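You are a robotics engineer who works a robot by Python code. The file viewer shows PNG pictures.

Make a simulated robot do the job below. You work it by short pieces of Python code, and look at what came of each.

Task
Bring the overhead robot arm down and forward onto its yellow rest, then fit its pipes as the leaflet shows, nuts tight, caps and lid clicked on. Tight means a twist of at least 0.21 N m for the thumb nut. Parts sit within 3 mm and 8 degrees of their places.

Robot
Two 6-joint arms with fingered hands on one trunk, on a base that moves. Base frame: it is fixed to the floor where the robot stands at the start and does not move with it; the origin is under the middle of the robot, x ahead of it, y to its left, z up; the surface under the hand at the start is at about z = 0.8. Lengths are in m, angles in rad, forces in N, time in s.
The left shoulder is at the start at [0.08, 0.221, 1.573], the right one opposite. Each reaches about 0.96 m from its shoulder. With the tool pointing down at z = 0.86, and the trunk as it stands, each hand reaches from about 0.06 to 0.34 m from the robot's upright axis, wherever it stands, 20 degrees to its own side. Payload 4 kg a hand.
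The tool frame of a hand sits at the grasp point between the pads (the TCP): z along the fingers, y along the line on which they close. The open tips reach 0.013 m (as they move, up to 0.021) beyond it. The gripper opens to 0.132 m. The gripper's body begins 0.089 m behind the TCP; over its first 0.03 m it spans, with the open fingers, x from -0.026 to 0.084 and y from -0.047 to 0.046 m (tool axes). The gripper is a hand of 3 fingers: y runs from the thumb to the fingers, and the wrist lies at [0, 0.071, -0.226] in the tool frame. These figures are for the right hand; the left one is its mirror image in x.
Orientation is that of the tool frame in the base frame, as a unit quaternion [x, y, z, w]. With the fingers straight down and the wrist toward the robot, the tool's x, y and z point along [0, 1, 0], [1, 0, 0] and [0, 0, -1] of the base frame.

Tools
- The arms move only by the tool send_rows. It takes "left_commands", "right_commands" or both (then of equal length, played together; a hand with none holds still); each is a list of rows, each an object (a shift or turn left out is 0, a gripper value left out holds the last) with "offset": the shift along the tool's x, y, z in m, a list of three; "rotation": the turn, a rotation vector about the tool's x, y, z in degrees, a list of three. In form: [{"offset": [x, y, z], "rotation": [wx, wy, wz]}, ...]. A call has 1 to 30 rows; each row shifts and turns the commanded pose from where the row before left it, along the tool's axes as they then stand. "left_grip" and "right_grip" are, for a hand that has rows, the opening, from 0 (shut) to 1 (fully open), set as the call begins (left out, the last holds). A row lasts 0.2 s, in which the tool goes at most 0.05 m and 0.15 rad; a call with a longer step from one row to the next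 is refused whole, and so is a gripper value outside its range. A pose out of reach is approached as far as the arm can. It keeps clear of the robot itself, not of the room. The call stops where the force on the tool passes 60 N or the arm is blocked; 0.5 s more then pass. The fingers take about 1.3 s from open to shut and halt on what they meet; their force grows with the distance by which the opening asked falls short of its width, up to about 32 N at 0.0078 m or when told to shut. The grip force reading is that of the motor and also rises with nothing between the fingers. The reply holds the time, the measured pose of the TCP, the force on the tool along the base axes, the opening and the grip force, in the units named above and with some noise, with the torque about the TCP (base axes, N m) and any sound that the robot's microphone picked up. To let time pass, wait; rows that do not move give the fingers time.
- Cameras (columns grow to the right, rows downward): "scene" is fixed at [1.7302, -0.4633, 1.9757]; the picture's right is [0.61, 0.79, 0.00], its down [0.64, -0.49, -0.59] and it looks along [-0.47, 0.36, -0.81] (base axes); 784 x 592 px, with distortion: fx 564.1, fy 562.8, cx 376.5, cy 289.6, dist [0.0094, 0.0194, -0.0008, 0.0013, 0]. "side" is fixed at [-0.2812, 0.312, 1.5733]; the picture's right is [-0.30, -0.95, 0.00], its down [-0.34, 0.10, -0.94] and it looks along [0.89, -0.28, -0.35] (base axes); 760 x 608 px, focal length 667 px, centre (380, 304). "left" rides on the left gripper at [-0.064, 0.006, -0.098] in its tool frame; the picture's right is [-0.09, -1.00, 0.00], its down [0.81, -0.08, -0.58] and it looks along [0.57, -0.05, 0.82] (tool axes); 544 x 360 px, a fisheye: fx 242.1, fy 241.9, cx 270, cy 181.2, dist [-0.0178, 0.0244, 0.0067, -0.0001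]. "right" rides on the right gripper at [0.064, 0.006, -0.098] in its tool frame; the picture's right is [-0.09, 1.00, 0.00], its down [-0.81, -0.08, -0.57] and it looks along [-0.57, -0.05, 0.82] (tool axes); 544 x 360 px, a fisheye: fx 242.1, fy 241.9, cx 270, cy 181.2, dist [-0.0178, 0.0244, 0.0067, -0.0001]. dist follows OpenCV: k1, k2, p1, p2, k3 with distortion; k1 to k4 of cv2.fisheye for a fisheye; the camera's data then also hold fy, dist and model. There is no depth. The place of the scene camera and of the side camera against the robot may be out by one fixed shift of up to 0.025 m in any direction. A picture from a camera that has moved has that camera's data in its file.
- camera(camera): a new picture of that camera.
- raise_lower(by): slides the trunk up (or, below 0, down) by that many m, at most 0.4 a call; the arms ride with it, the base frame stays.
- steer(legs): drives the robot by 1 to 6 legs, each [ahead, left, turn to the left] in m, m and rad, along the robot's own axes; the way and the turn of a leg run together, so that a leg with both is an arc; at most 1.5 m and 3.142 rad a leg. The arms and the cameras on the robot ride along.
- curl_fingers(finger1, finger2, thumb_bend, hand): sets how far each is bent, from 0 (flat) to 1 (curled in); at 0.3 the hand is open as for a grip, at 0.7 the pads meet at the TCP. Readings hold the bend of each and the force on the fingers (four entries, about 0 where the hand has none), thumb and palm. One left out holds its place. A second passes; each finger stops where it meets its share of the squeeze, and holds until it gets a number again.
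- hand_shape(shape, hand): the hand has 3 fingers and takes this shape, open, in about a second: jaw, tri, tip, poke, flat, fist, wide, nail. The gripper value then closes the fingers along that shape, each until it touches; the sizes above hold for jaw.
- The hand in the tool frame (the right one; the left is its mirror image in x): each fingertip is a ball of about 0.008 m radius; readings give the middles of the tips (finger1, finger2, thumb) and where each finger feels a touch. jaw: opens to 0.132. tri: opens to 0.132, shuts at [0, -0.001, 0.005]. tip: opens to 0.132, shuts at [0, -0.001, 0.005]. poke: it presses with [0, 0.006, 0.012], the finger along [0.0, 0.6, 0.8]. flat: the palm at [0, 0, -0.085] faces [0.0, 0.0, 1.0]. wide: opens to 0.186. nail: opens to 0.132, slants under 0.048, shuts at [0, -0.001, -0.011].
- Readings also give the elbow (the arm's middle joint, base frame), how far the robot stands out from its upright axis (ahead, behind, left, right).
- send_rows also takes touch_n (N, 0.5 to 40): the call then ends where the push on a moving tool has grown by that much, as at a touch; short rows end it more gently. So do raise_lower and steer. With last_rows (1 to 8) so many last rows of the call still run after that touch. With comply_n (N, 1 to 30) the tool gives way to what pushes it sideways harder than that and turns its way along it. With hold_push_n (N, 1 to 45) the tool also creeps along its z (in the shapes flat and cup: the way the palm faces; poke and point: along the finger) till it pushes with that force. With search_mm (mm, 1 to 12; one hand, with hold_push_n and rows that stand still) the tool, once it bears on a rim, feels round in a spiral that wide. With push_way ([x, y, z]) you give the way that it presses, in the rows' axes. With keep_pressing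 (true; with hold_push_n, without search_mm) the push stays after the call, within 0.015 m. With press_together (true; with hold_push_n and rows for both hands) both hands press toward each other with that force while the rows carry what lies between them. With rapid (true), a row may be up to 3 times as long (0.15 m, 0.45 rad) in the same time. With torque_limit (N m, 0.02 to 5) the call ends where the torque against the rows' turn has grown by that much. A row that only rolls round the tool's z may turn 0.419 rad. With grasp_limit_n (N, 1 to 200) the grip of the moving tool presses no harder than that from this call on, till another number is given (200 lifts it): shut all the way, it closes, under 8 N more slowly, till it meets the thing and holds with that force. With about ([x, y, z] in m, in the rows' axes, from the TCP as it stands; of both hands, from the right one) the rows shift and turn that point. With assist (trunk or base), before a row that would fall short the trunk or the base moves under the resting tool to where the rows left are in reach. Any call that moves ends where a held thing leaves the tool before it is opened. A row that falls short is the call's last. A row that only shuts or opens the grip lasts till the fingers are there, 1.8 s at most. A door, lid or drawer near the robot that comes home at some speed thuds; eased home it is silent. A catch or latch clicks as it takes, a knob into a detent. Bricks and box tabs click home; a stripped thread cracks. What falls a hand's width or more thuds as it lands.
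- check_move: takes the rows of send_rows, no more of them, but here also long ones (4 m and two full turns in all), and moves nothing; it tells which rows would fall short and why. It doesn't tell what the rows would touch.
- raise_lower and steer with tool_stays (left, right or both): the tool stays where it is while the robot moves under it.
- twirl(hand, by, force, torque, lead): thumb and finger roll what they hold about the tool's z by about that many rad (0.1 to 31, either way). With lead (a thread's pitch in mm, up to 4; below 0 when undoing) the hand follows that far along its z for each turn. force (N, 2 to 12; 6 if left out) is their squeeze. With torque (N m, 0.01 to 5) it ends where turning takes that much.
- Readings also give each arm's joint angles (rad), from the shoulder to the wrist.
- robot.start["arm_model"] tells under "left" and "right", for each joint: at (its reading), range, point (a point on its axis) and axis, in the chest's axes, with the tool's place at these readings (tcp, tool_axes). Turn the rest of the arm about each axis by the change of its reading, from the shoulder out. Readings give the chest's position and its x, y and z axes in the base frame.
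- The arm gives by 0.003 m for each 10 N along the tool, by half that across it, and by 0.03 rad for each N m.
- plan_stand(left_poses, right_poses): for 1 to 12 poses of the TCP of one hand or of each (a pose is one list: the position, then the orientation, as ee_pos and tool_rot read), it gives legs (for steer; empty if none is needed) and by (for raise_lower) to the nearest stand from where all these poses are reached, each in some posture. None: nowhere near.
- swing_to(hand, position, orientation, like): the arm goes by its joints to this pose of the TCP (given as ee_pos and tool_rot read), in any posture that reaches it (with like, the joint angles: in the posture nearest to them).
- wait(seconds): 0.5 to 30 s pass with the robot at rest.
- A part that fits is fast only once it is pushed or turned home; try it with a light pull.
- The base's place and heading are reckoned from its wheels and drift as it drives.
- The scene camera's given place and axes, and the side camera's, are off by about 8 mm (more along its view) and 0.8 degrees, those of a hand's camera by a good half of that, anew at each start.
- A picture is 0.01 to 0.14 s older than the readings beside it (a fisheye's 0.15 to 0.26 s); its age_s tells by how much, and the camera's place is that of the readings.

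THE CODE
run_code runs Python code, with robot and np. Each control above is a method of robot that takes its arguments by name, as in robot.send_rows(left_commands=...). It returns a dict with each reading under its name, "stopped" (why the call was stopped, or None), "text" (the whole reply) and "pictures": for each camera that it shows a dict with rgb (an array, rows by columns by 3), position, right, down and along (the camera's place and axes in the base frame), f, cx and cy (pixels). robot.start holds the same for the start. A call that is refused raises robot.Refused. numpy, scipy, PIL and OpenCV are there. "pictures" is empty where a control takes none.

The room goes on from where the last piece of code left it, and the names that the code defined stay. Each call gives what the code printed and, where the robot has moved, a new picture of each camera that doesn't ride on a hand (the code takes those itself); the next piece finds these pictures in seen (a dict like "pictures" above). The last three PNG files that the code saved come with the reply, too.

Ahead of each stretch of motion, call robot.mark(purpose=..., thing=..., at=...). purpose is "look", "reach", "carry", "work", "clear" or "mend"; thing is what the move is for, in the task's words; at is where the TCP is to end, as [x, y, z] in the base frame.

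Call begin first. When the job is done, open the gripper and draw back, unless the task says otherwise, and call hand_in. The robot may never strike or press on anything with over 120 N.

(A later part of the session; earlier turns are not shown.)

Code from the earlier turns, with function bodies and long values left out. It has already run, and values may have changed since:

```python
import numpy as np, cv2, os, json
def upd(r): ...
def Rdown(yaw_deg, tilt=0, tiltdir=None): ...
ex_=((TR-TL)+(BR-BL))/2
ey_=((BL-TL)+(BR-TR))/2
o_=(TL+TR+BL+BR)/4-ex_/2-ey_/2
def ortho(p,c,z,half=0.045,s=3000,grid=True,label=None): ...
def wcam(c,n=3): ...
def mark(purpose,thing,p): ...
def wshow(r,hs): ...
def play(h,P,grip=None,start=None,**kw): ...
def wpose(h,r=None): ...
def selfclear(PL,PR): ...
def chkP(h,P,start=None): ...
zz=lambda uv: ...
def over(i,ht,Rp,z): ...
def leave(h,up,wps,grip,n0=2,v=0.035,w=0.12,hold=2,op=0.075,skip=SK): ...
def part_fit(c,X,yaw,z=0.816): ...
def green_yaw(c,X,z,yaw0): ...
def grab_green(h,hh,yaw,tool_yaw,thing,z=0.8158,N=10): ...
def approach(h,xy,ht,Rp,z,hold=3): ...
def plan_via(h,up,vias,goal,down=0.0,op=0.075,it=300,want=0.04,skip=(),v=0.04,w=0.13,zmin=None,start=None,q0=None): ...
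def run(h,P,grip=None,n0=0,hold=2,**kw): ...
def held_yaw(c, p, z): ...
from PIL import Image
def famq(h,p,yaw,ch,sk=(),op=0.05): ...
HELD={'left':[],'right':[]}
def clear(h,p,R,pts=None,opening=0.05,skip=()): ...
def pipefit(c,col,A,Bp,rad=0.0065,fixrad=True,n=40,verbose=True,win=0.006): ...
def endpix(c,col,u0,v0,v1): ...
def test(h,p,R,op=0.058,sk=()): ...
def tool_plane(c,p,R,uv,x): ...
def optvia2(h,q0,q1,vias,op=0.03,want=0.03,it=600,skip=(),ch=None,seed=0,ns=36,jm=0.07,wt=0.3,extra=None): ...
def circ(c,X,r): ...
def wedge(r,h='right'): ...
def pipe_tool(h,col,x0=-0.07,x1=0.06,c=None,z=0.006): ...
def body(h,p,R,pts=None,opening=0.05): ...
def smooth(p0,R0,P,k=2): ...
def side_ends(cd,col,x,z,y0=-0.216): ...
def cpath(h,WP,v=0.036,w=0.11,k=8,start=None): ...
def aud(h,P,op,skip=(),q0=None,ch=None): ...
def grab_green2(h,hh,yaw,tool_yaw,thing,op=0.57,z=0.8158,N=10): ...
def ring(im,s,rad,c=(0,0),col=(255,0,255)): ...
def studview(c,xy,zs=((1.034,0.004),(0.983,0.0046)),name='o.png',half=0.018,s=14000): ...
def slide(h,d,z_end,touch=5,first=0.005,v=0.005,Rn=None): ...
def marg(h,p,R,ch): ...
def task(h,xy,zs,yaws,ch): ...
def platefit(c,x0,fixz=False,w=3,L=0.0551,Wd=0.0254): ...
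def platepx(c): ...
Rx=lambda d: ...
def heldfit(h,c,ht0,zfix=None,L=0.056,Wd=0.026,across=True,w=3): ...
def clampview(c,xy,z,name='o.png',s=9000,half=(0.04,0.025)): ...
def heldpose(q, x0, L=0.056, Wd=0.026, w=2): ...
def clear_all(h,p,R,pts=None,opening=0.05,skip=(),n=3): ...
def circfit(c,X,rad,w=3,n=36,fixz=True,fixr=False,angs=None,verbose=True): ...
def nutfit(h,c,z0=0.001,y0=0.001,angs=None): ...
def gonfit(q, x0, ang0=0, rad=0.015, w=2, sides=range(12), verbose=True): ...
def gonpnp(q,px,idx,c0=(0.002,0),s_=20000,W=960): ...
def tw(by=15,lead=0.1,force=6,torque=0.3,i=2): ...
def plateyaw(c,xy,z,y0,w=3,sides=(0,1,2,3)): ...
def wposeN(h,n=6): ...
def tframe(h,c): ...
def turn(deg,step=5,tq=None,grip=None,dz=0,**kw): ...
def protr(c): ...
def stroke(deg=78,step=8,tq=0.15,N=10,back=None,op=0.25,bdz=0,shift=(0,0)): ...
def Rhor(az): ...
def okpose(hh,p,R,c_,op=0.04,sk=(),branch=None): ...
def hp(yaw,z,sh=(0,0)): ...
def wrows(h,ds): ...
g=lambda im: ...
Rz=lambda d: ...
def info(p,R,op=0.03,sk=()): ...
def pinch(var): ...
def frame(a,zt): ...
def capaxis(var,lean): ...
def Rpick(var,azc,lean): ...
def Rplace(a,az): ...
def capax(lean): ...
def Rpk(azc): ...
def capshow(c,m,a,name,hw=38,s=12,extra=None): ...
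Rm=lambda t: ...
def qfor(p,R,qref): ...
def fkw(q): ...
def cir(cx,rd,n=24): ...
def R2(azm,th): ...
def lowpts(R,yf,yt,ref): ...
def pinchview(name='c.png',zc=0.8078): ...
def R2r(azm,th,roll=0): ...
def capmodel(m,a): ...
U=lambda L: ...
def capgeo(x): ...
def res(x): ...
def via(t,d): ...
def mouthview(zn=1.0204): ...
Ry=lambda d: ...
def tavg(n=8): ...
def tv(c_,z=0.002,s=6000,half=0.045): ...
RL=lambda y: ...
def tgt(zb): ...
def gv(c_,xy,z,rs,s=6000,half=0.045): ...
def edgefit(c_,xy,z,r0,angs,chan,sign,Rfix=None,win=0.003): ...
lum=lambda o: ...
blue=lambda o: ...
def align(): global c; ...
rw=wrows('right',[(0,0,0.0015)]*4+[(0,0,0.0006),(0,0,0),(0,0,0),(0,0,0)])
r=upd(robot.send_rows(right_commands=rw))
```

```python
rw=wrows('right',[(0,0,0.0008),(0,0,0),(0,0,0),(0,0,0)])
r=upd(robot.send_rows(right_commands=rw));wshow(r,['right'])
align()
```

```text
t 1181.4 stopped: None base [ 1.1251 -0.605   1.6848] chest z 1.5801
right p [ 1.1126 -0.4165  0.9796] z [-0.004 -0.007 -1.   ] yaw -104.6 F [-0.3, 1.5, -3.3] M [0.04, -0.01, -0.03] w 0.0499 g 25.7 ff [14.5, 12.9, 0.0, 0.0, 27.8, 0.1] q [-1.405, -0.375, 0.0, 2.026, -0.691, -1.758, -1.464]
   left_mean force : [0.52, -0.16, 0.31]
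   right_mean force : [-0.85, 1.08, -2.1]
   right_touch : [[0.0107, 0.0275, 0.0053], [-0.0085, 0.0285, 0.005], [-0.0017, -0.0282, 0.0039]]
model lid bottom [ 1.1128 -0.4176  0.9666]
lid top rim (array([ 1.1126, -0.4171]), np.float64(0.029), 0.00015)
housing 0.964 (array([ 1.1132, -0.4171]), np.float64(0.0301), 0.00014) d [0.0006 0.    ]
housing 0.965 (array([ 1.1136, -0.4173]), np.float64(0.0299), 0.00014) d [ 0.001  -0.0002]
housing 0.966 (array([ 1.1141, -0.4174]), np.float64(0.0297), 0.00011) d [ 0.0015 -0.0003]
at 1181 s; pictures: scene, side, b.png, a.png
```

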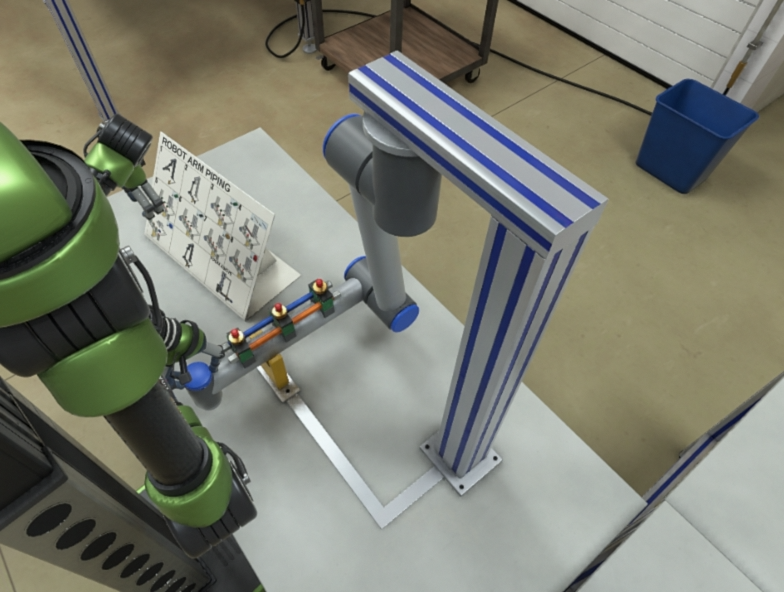

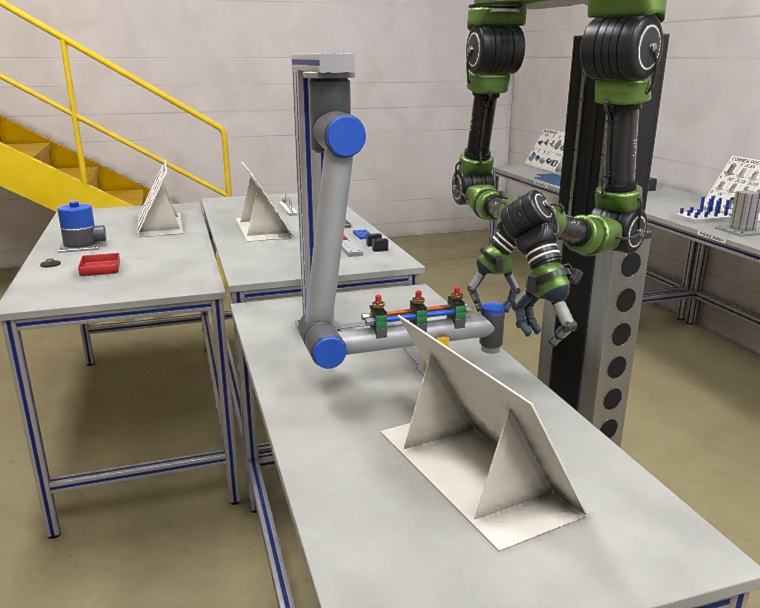

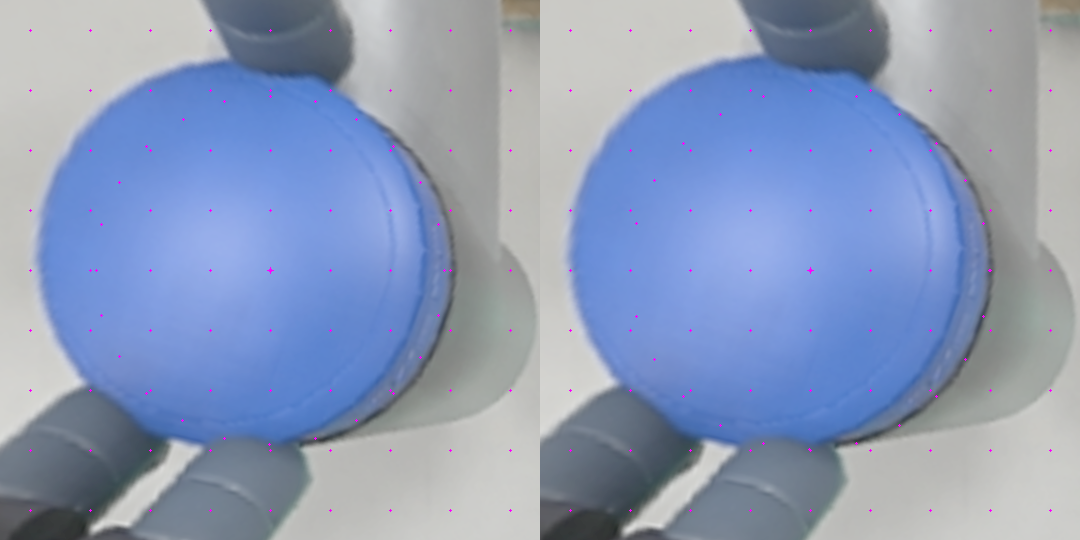

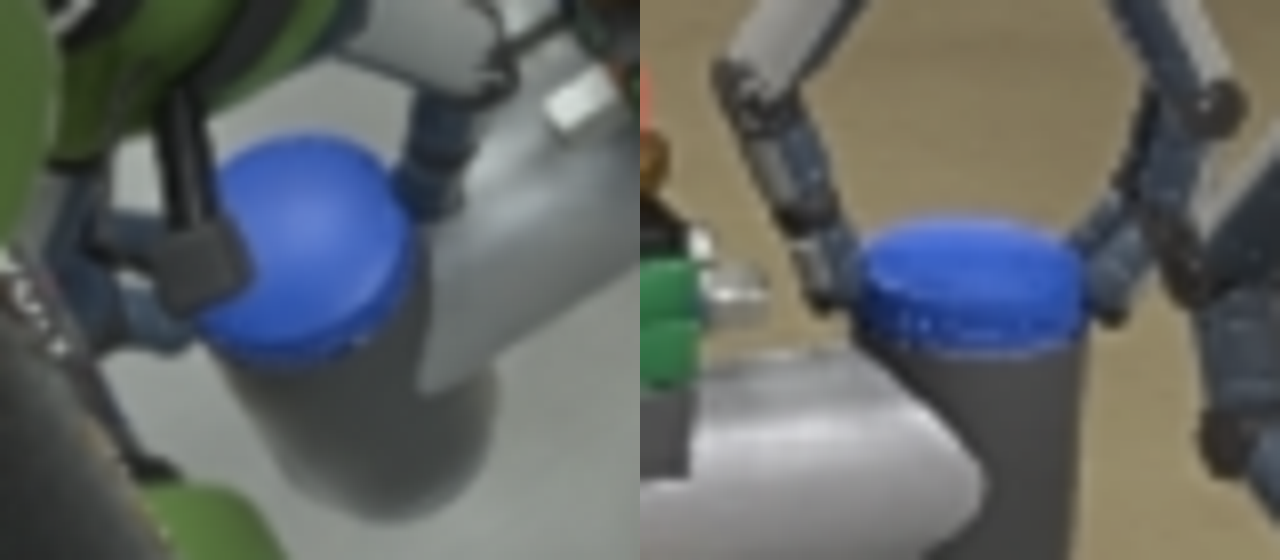

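```python
HELD['right']=[]
p,R=wpose('right')
END=(1.02,-0.375,1.11)
WP=[(p+[0,-0.001,0.025],R),((1.095,-0.413,1.05),Rdown(258)),(END,Rdown(266))]
P=cpath('right',WP,v=0.03,k=4)
aud('right',P,0.066,skip=('wr',));print(chkP('right',P));print(selfclear([wpose('left')],P))
print([clear('right',p_,R_,None,0.066,('wr',)) for p_,R_ in P])
```

```text
right 8 clear [11, 22, 36, 47, 61, 79, 95, 102] (0.011, 'fing-orange') ikerr 0.0 jm 0.11 col 0.167 dq 0.09 qend [-1.28 -0.08  0.    2.16 -0.73 -1.89 -1.98]
True
0.07
[(0.011, 'fing-orange'), (0.022, 'fing-k3'), (0.036, 'fing-k3'), (0.047, 'fing-k3'), (0.061, 'fing-k3'), (0.079, 'fing-k3'), (0.095, 'fing-k3'), (0.102, 'fing-k3')]
at 1181 s; pictures: scene, side
```

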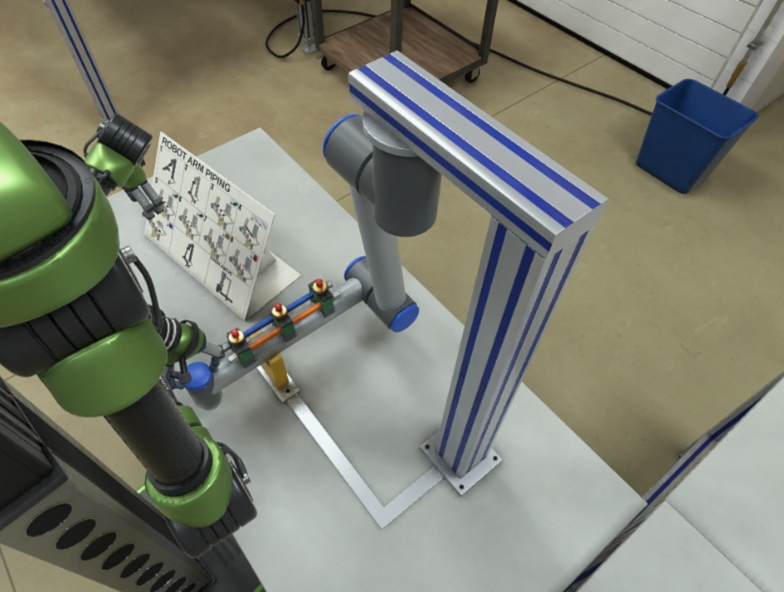

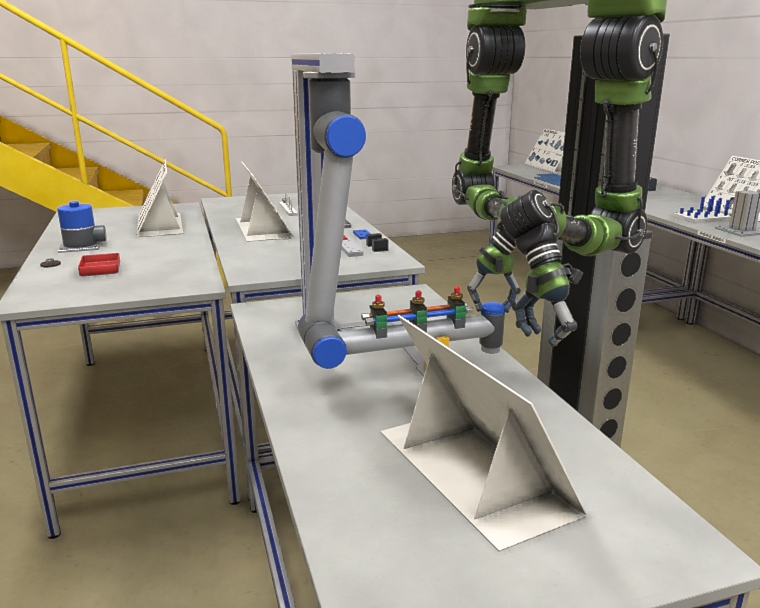

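```python
mark('clear','blue lid',END)
r=upd(robot.send_rows(right_commands=[{}],right_grip=0.5));wshow(r,['right'])
if r['right_width']>0.061 and max(r['right_finger forces'])<0.6:
    p,R=wpose('right')
    P=cpath('right',[(p+[0,-0.001,0.025],R),((1.095,-0.413,1.05),Rdown(258)),(END,Rdown(268))],v=0.03,k=4)
    r=play('right',P+[P[-1]])
    c=wcam('right',6)
    Image.fromarray(c['rgb']).resize((1088,720),Image.LANCZOS).save('a.png')
    sc=wcam('scene',8);sd=wcam('side',8)
    Image.fromarray(sc['rgb'][245:435,165:435]).resize((270*4,190*4),Image.BICUBIC).save('b.png')
    Image.fromarray(sd['rgb'][265:385,290:530]).resize((240*5,120*5),Image.BICUBIC).save('c.png')
```

```text
t 1182.6 stopped: None base [ 1.1251 -0.605   1.6848] chest z 1.5794
right p [ 1.1121 -0.4155  0.9801] z [-0.005 -0.006 -1.   ] yaw -104.5 F [0.3, 0.4, -0.1] M [0.05, 0.01, 0.03] w 0.0653 g 0.0 ff [0.1, 0.0, 0.0, 0.0, 0.0, 0.1] q [-1.401, -0.377, 0.0, 2.03, -0.689, -1.758, -1.468]
   left_mean force : [0.03, -0.18, -0.09]
   right_mean force : [-0.23, 0.7, -0.58]
t 1184.7 stopped: None base [ 1.1251 -0.605   1.6848] chest z 1.5794
right p [ 1.0204 -0.3751  1.1105] z [ 0.002 -0.    -1.   ] yaw -92.3 F [0.2, 1.0, -0.8] M [0.02, 0.0, 0.03] w 0.0653 g 0.1 ff [0.0, 0.0, 0.1, 0.0, 0.1, 0.0] q [-1.299, -0.084, 0.0, 2.164, -0.737, -1.883, -1.997]
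at 1185 s; pictures: scene, side, a.png, b.png, c.png
```

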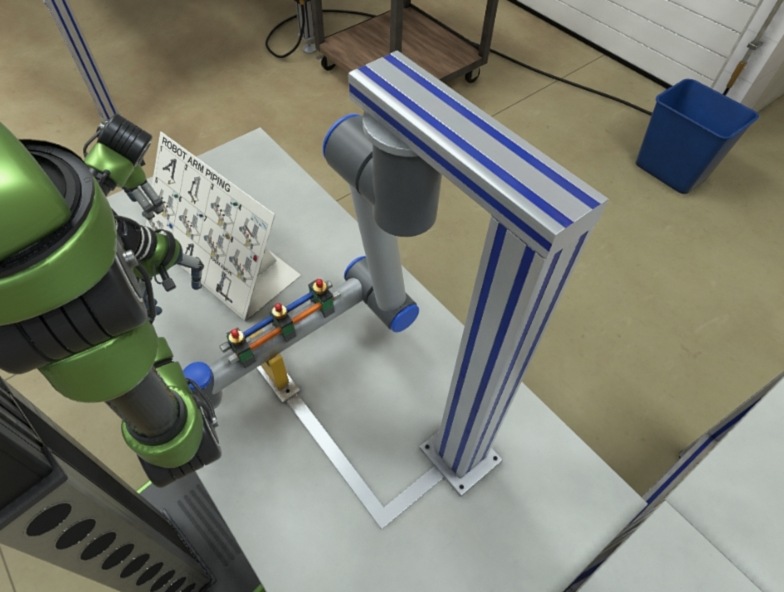

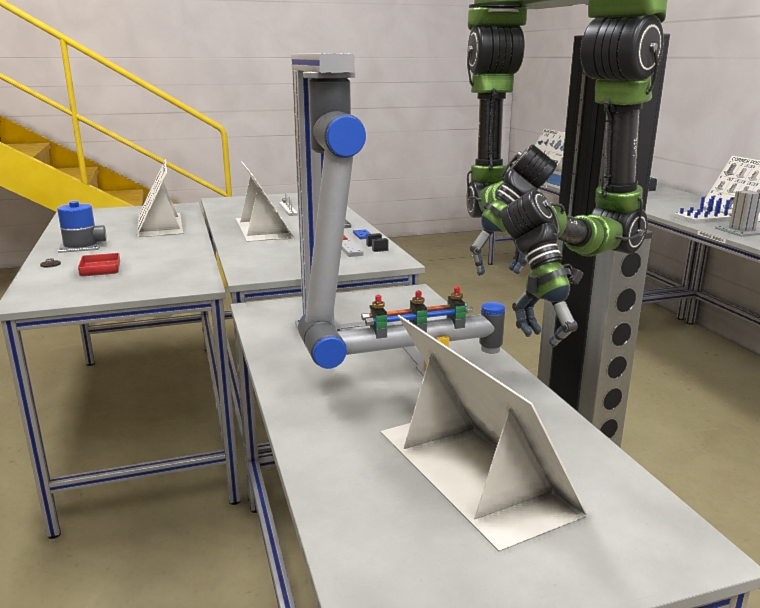

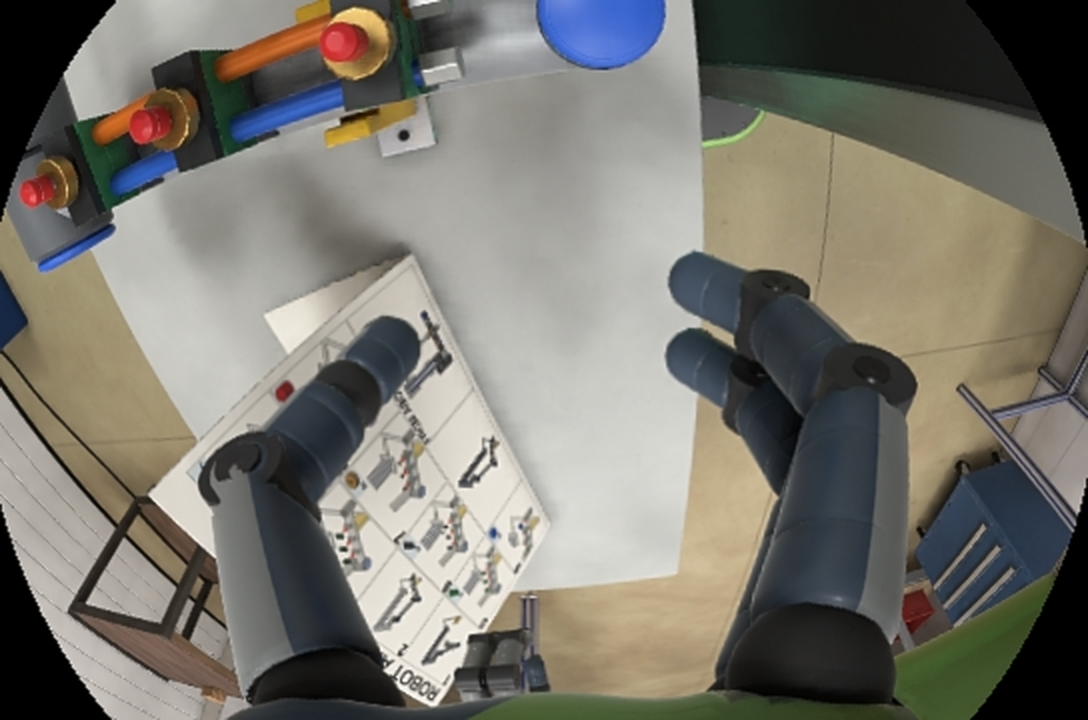

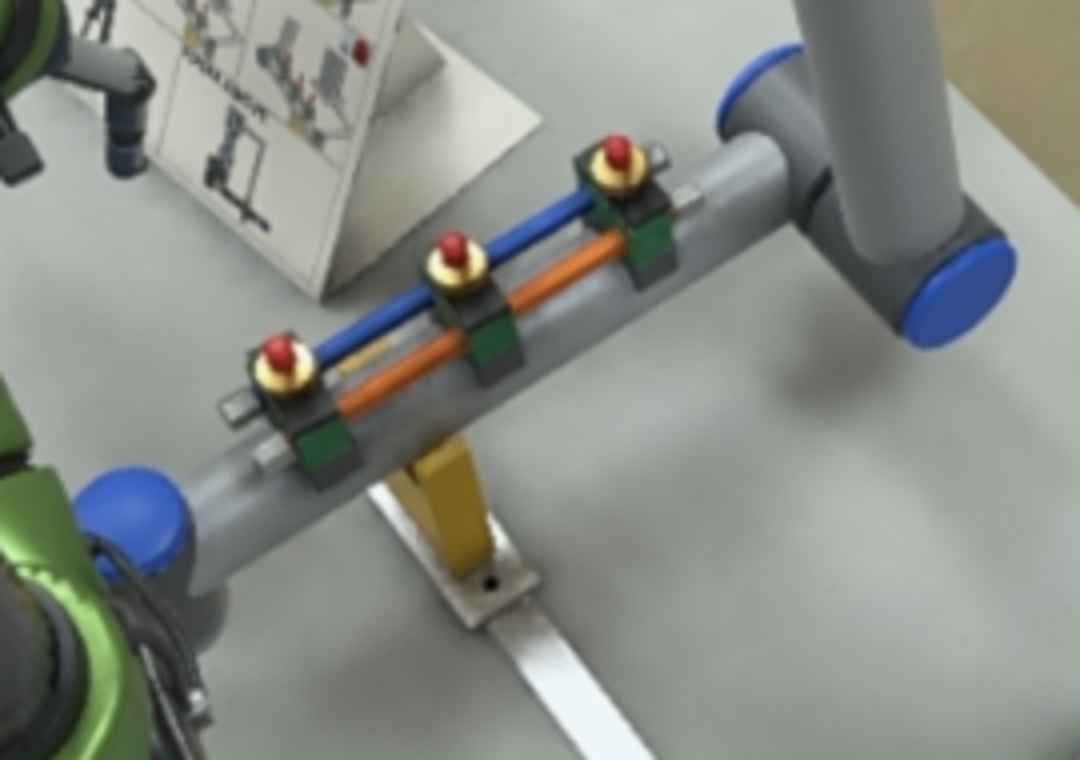

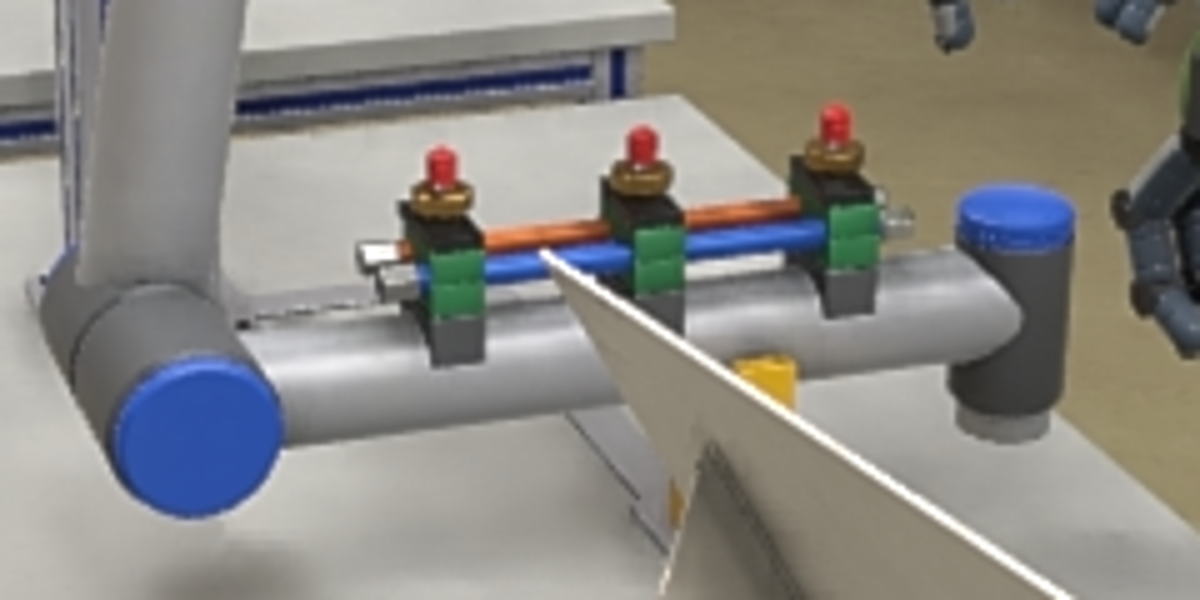

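```python
import os,glob
print(sorted([(f,os.path.getsize(f)) for f in glob.glob('*.png')]))
def G(o,gm=0.65): return (255*(o/255.)**gm).astype(np.uint8)
a=G(ortho(sc,(1.115,-0.217),0.984,(0.04,0.16),3000));b=G(ortho(c,(1.115,-0.217),0.984,(0.04,0.16),3000));d=G(ortho(c,(1.115,-0.217),1.005,(0.04,0.16),3000));e=G(ortho(sc,(1.115,-0.217),1.005,(0.04,0.16),3000))
Image.fromarray(np.hstack([a,b,e,d])).save('a.png')
W_=np.linalg.norm(ex_);H_=np.linalg.norm(ey_);print(o_,ex_,ey_)
cl_=wcam('left',6);Image.fromarray(cl_['rgb']).resize((1088,720),Image.LANCZOS).save('b.png')
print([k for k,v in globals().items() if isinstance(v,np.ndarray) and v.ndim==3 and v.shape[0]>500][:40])
```

```text
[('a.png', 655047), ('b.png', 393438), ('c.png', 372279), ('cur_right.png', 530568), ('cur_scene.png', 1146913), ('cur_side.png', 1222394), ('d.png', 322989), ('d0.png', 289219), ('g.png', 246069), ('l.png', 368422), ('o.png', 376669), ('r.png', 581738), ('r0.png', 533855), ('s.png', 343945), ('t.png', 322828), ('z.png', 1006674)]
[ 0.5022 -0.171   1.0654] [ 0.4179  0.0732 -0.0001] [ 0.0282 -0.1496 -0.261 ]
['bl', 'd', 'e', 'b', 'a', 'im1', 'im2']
at 1185 s; pictures: a.png, b.png
```

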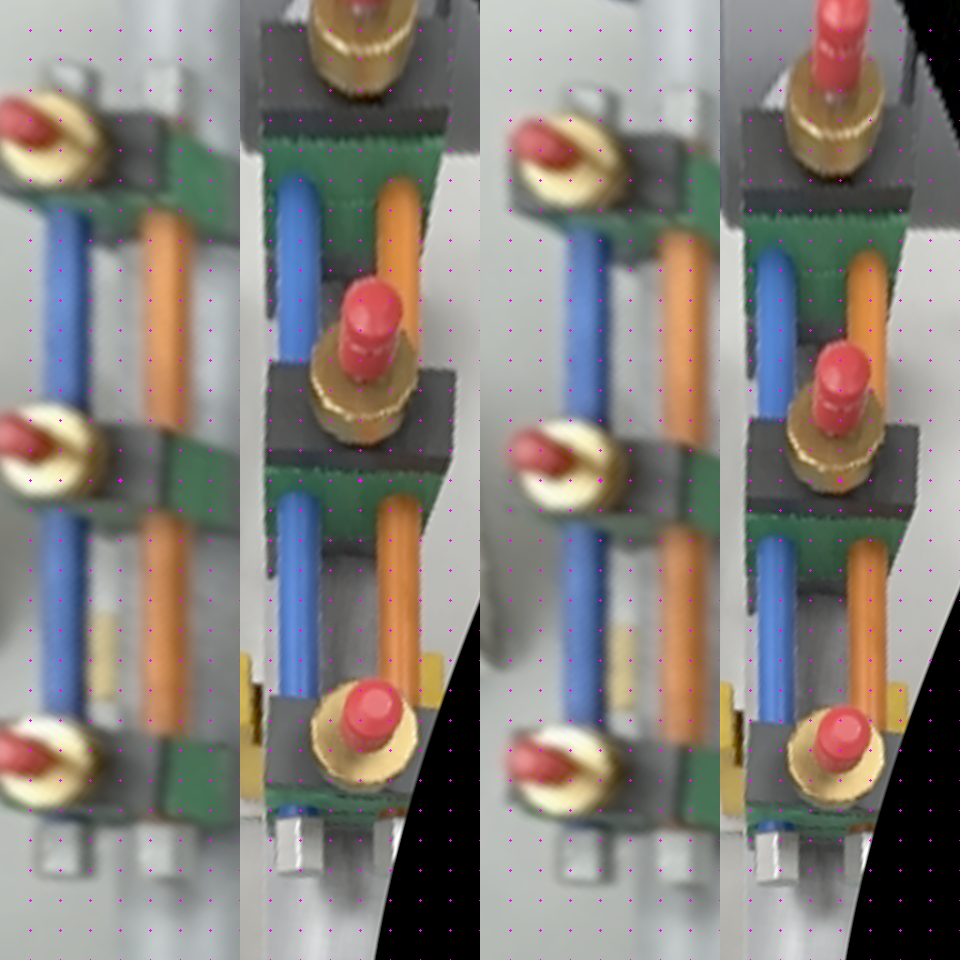

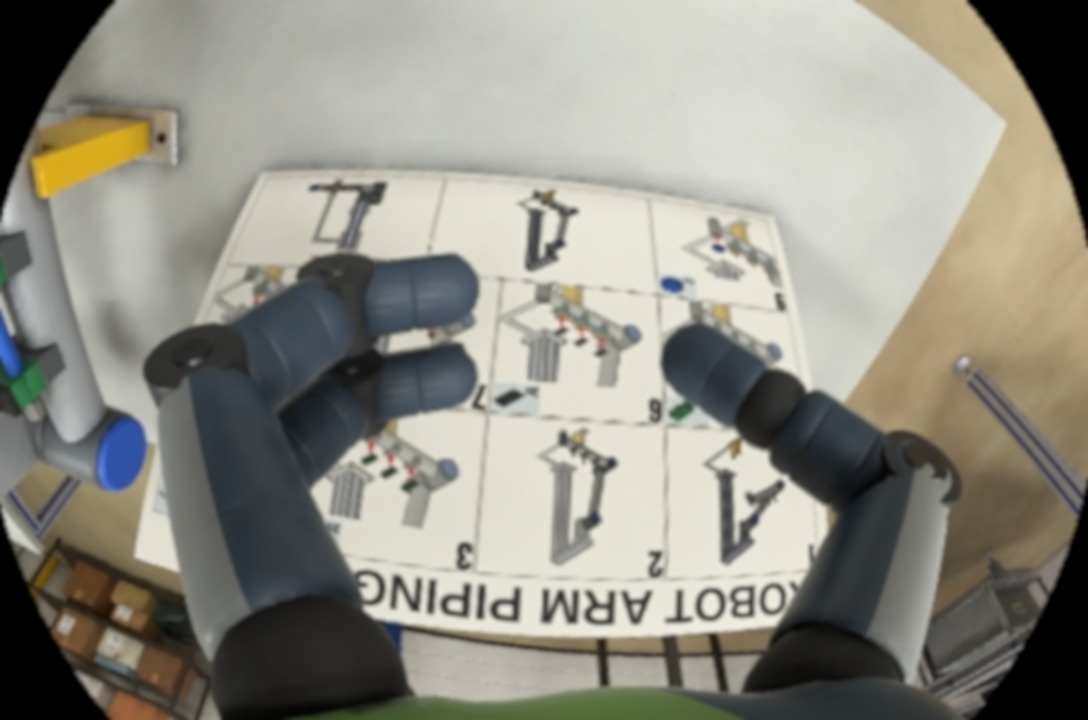

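```python
old=np.array(Image.open('cur_side.png').convert('RGB'));print(old.shape,os.path.getmtime('cur_side.png'),os.path.getmtime('a.png'))
new=sd['rgb']
old=np.array(Image.fromarray(old).resize((new.shape[1],new.shape[0]),Image.LANCZOS))
box=(slice(280,385),slice(290,520))
Image.fromarray(np.vstack([old[box],new[box]])).resize((230*4,210*4),Image.BICUBIC).save('a.png')
for nm,bx in dict(elbow=(slice(325,375),slice(300,355)),wristbottom=(slice(325,358),slice(475,508))).items():
    f=lambda im:im[bx].astype(np.float32).mean(2)
    print(nm,cv2.phaseCorrelate(f(old),f(new)))
```

```text
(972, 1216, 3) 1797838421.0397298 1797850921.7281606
elbow ((-0.1837321314866287, 0.13558116063526526), 0.8904127689997355)
wristbottom ((-0.0027777350238800125, -0.0567794827549406), 1.0220419383711286)
at 1185 s; pictures: a.png
```

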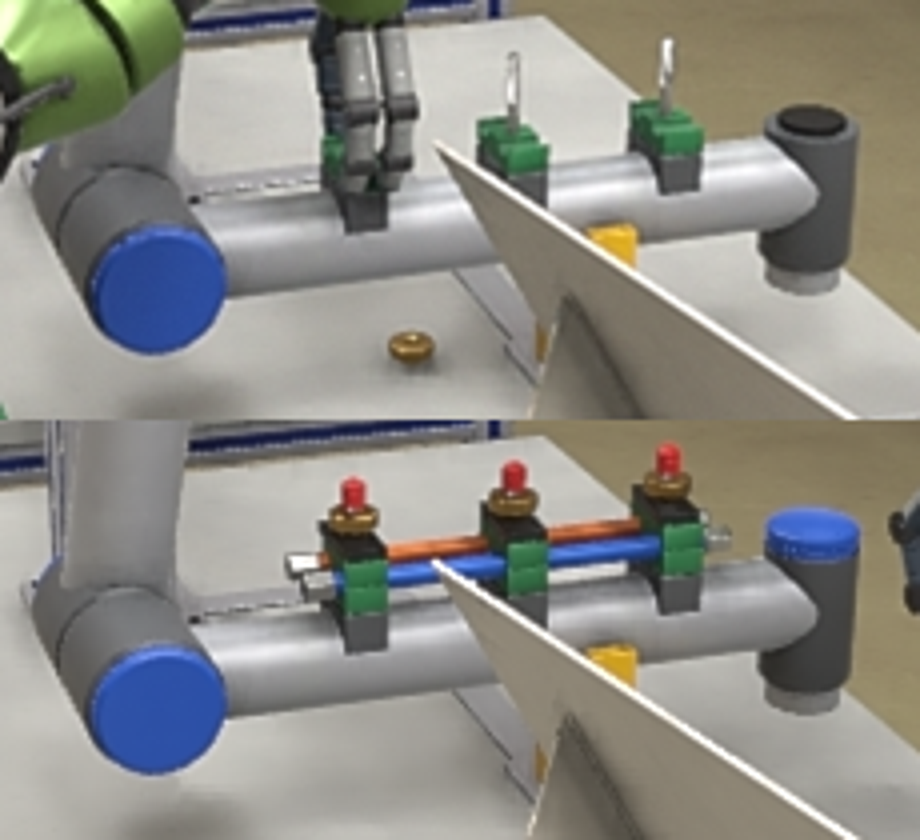

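Request:
hand_in()

```text
Handed in.
```

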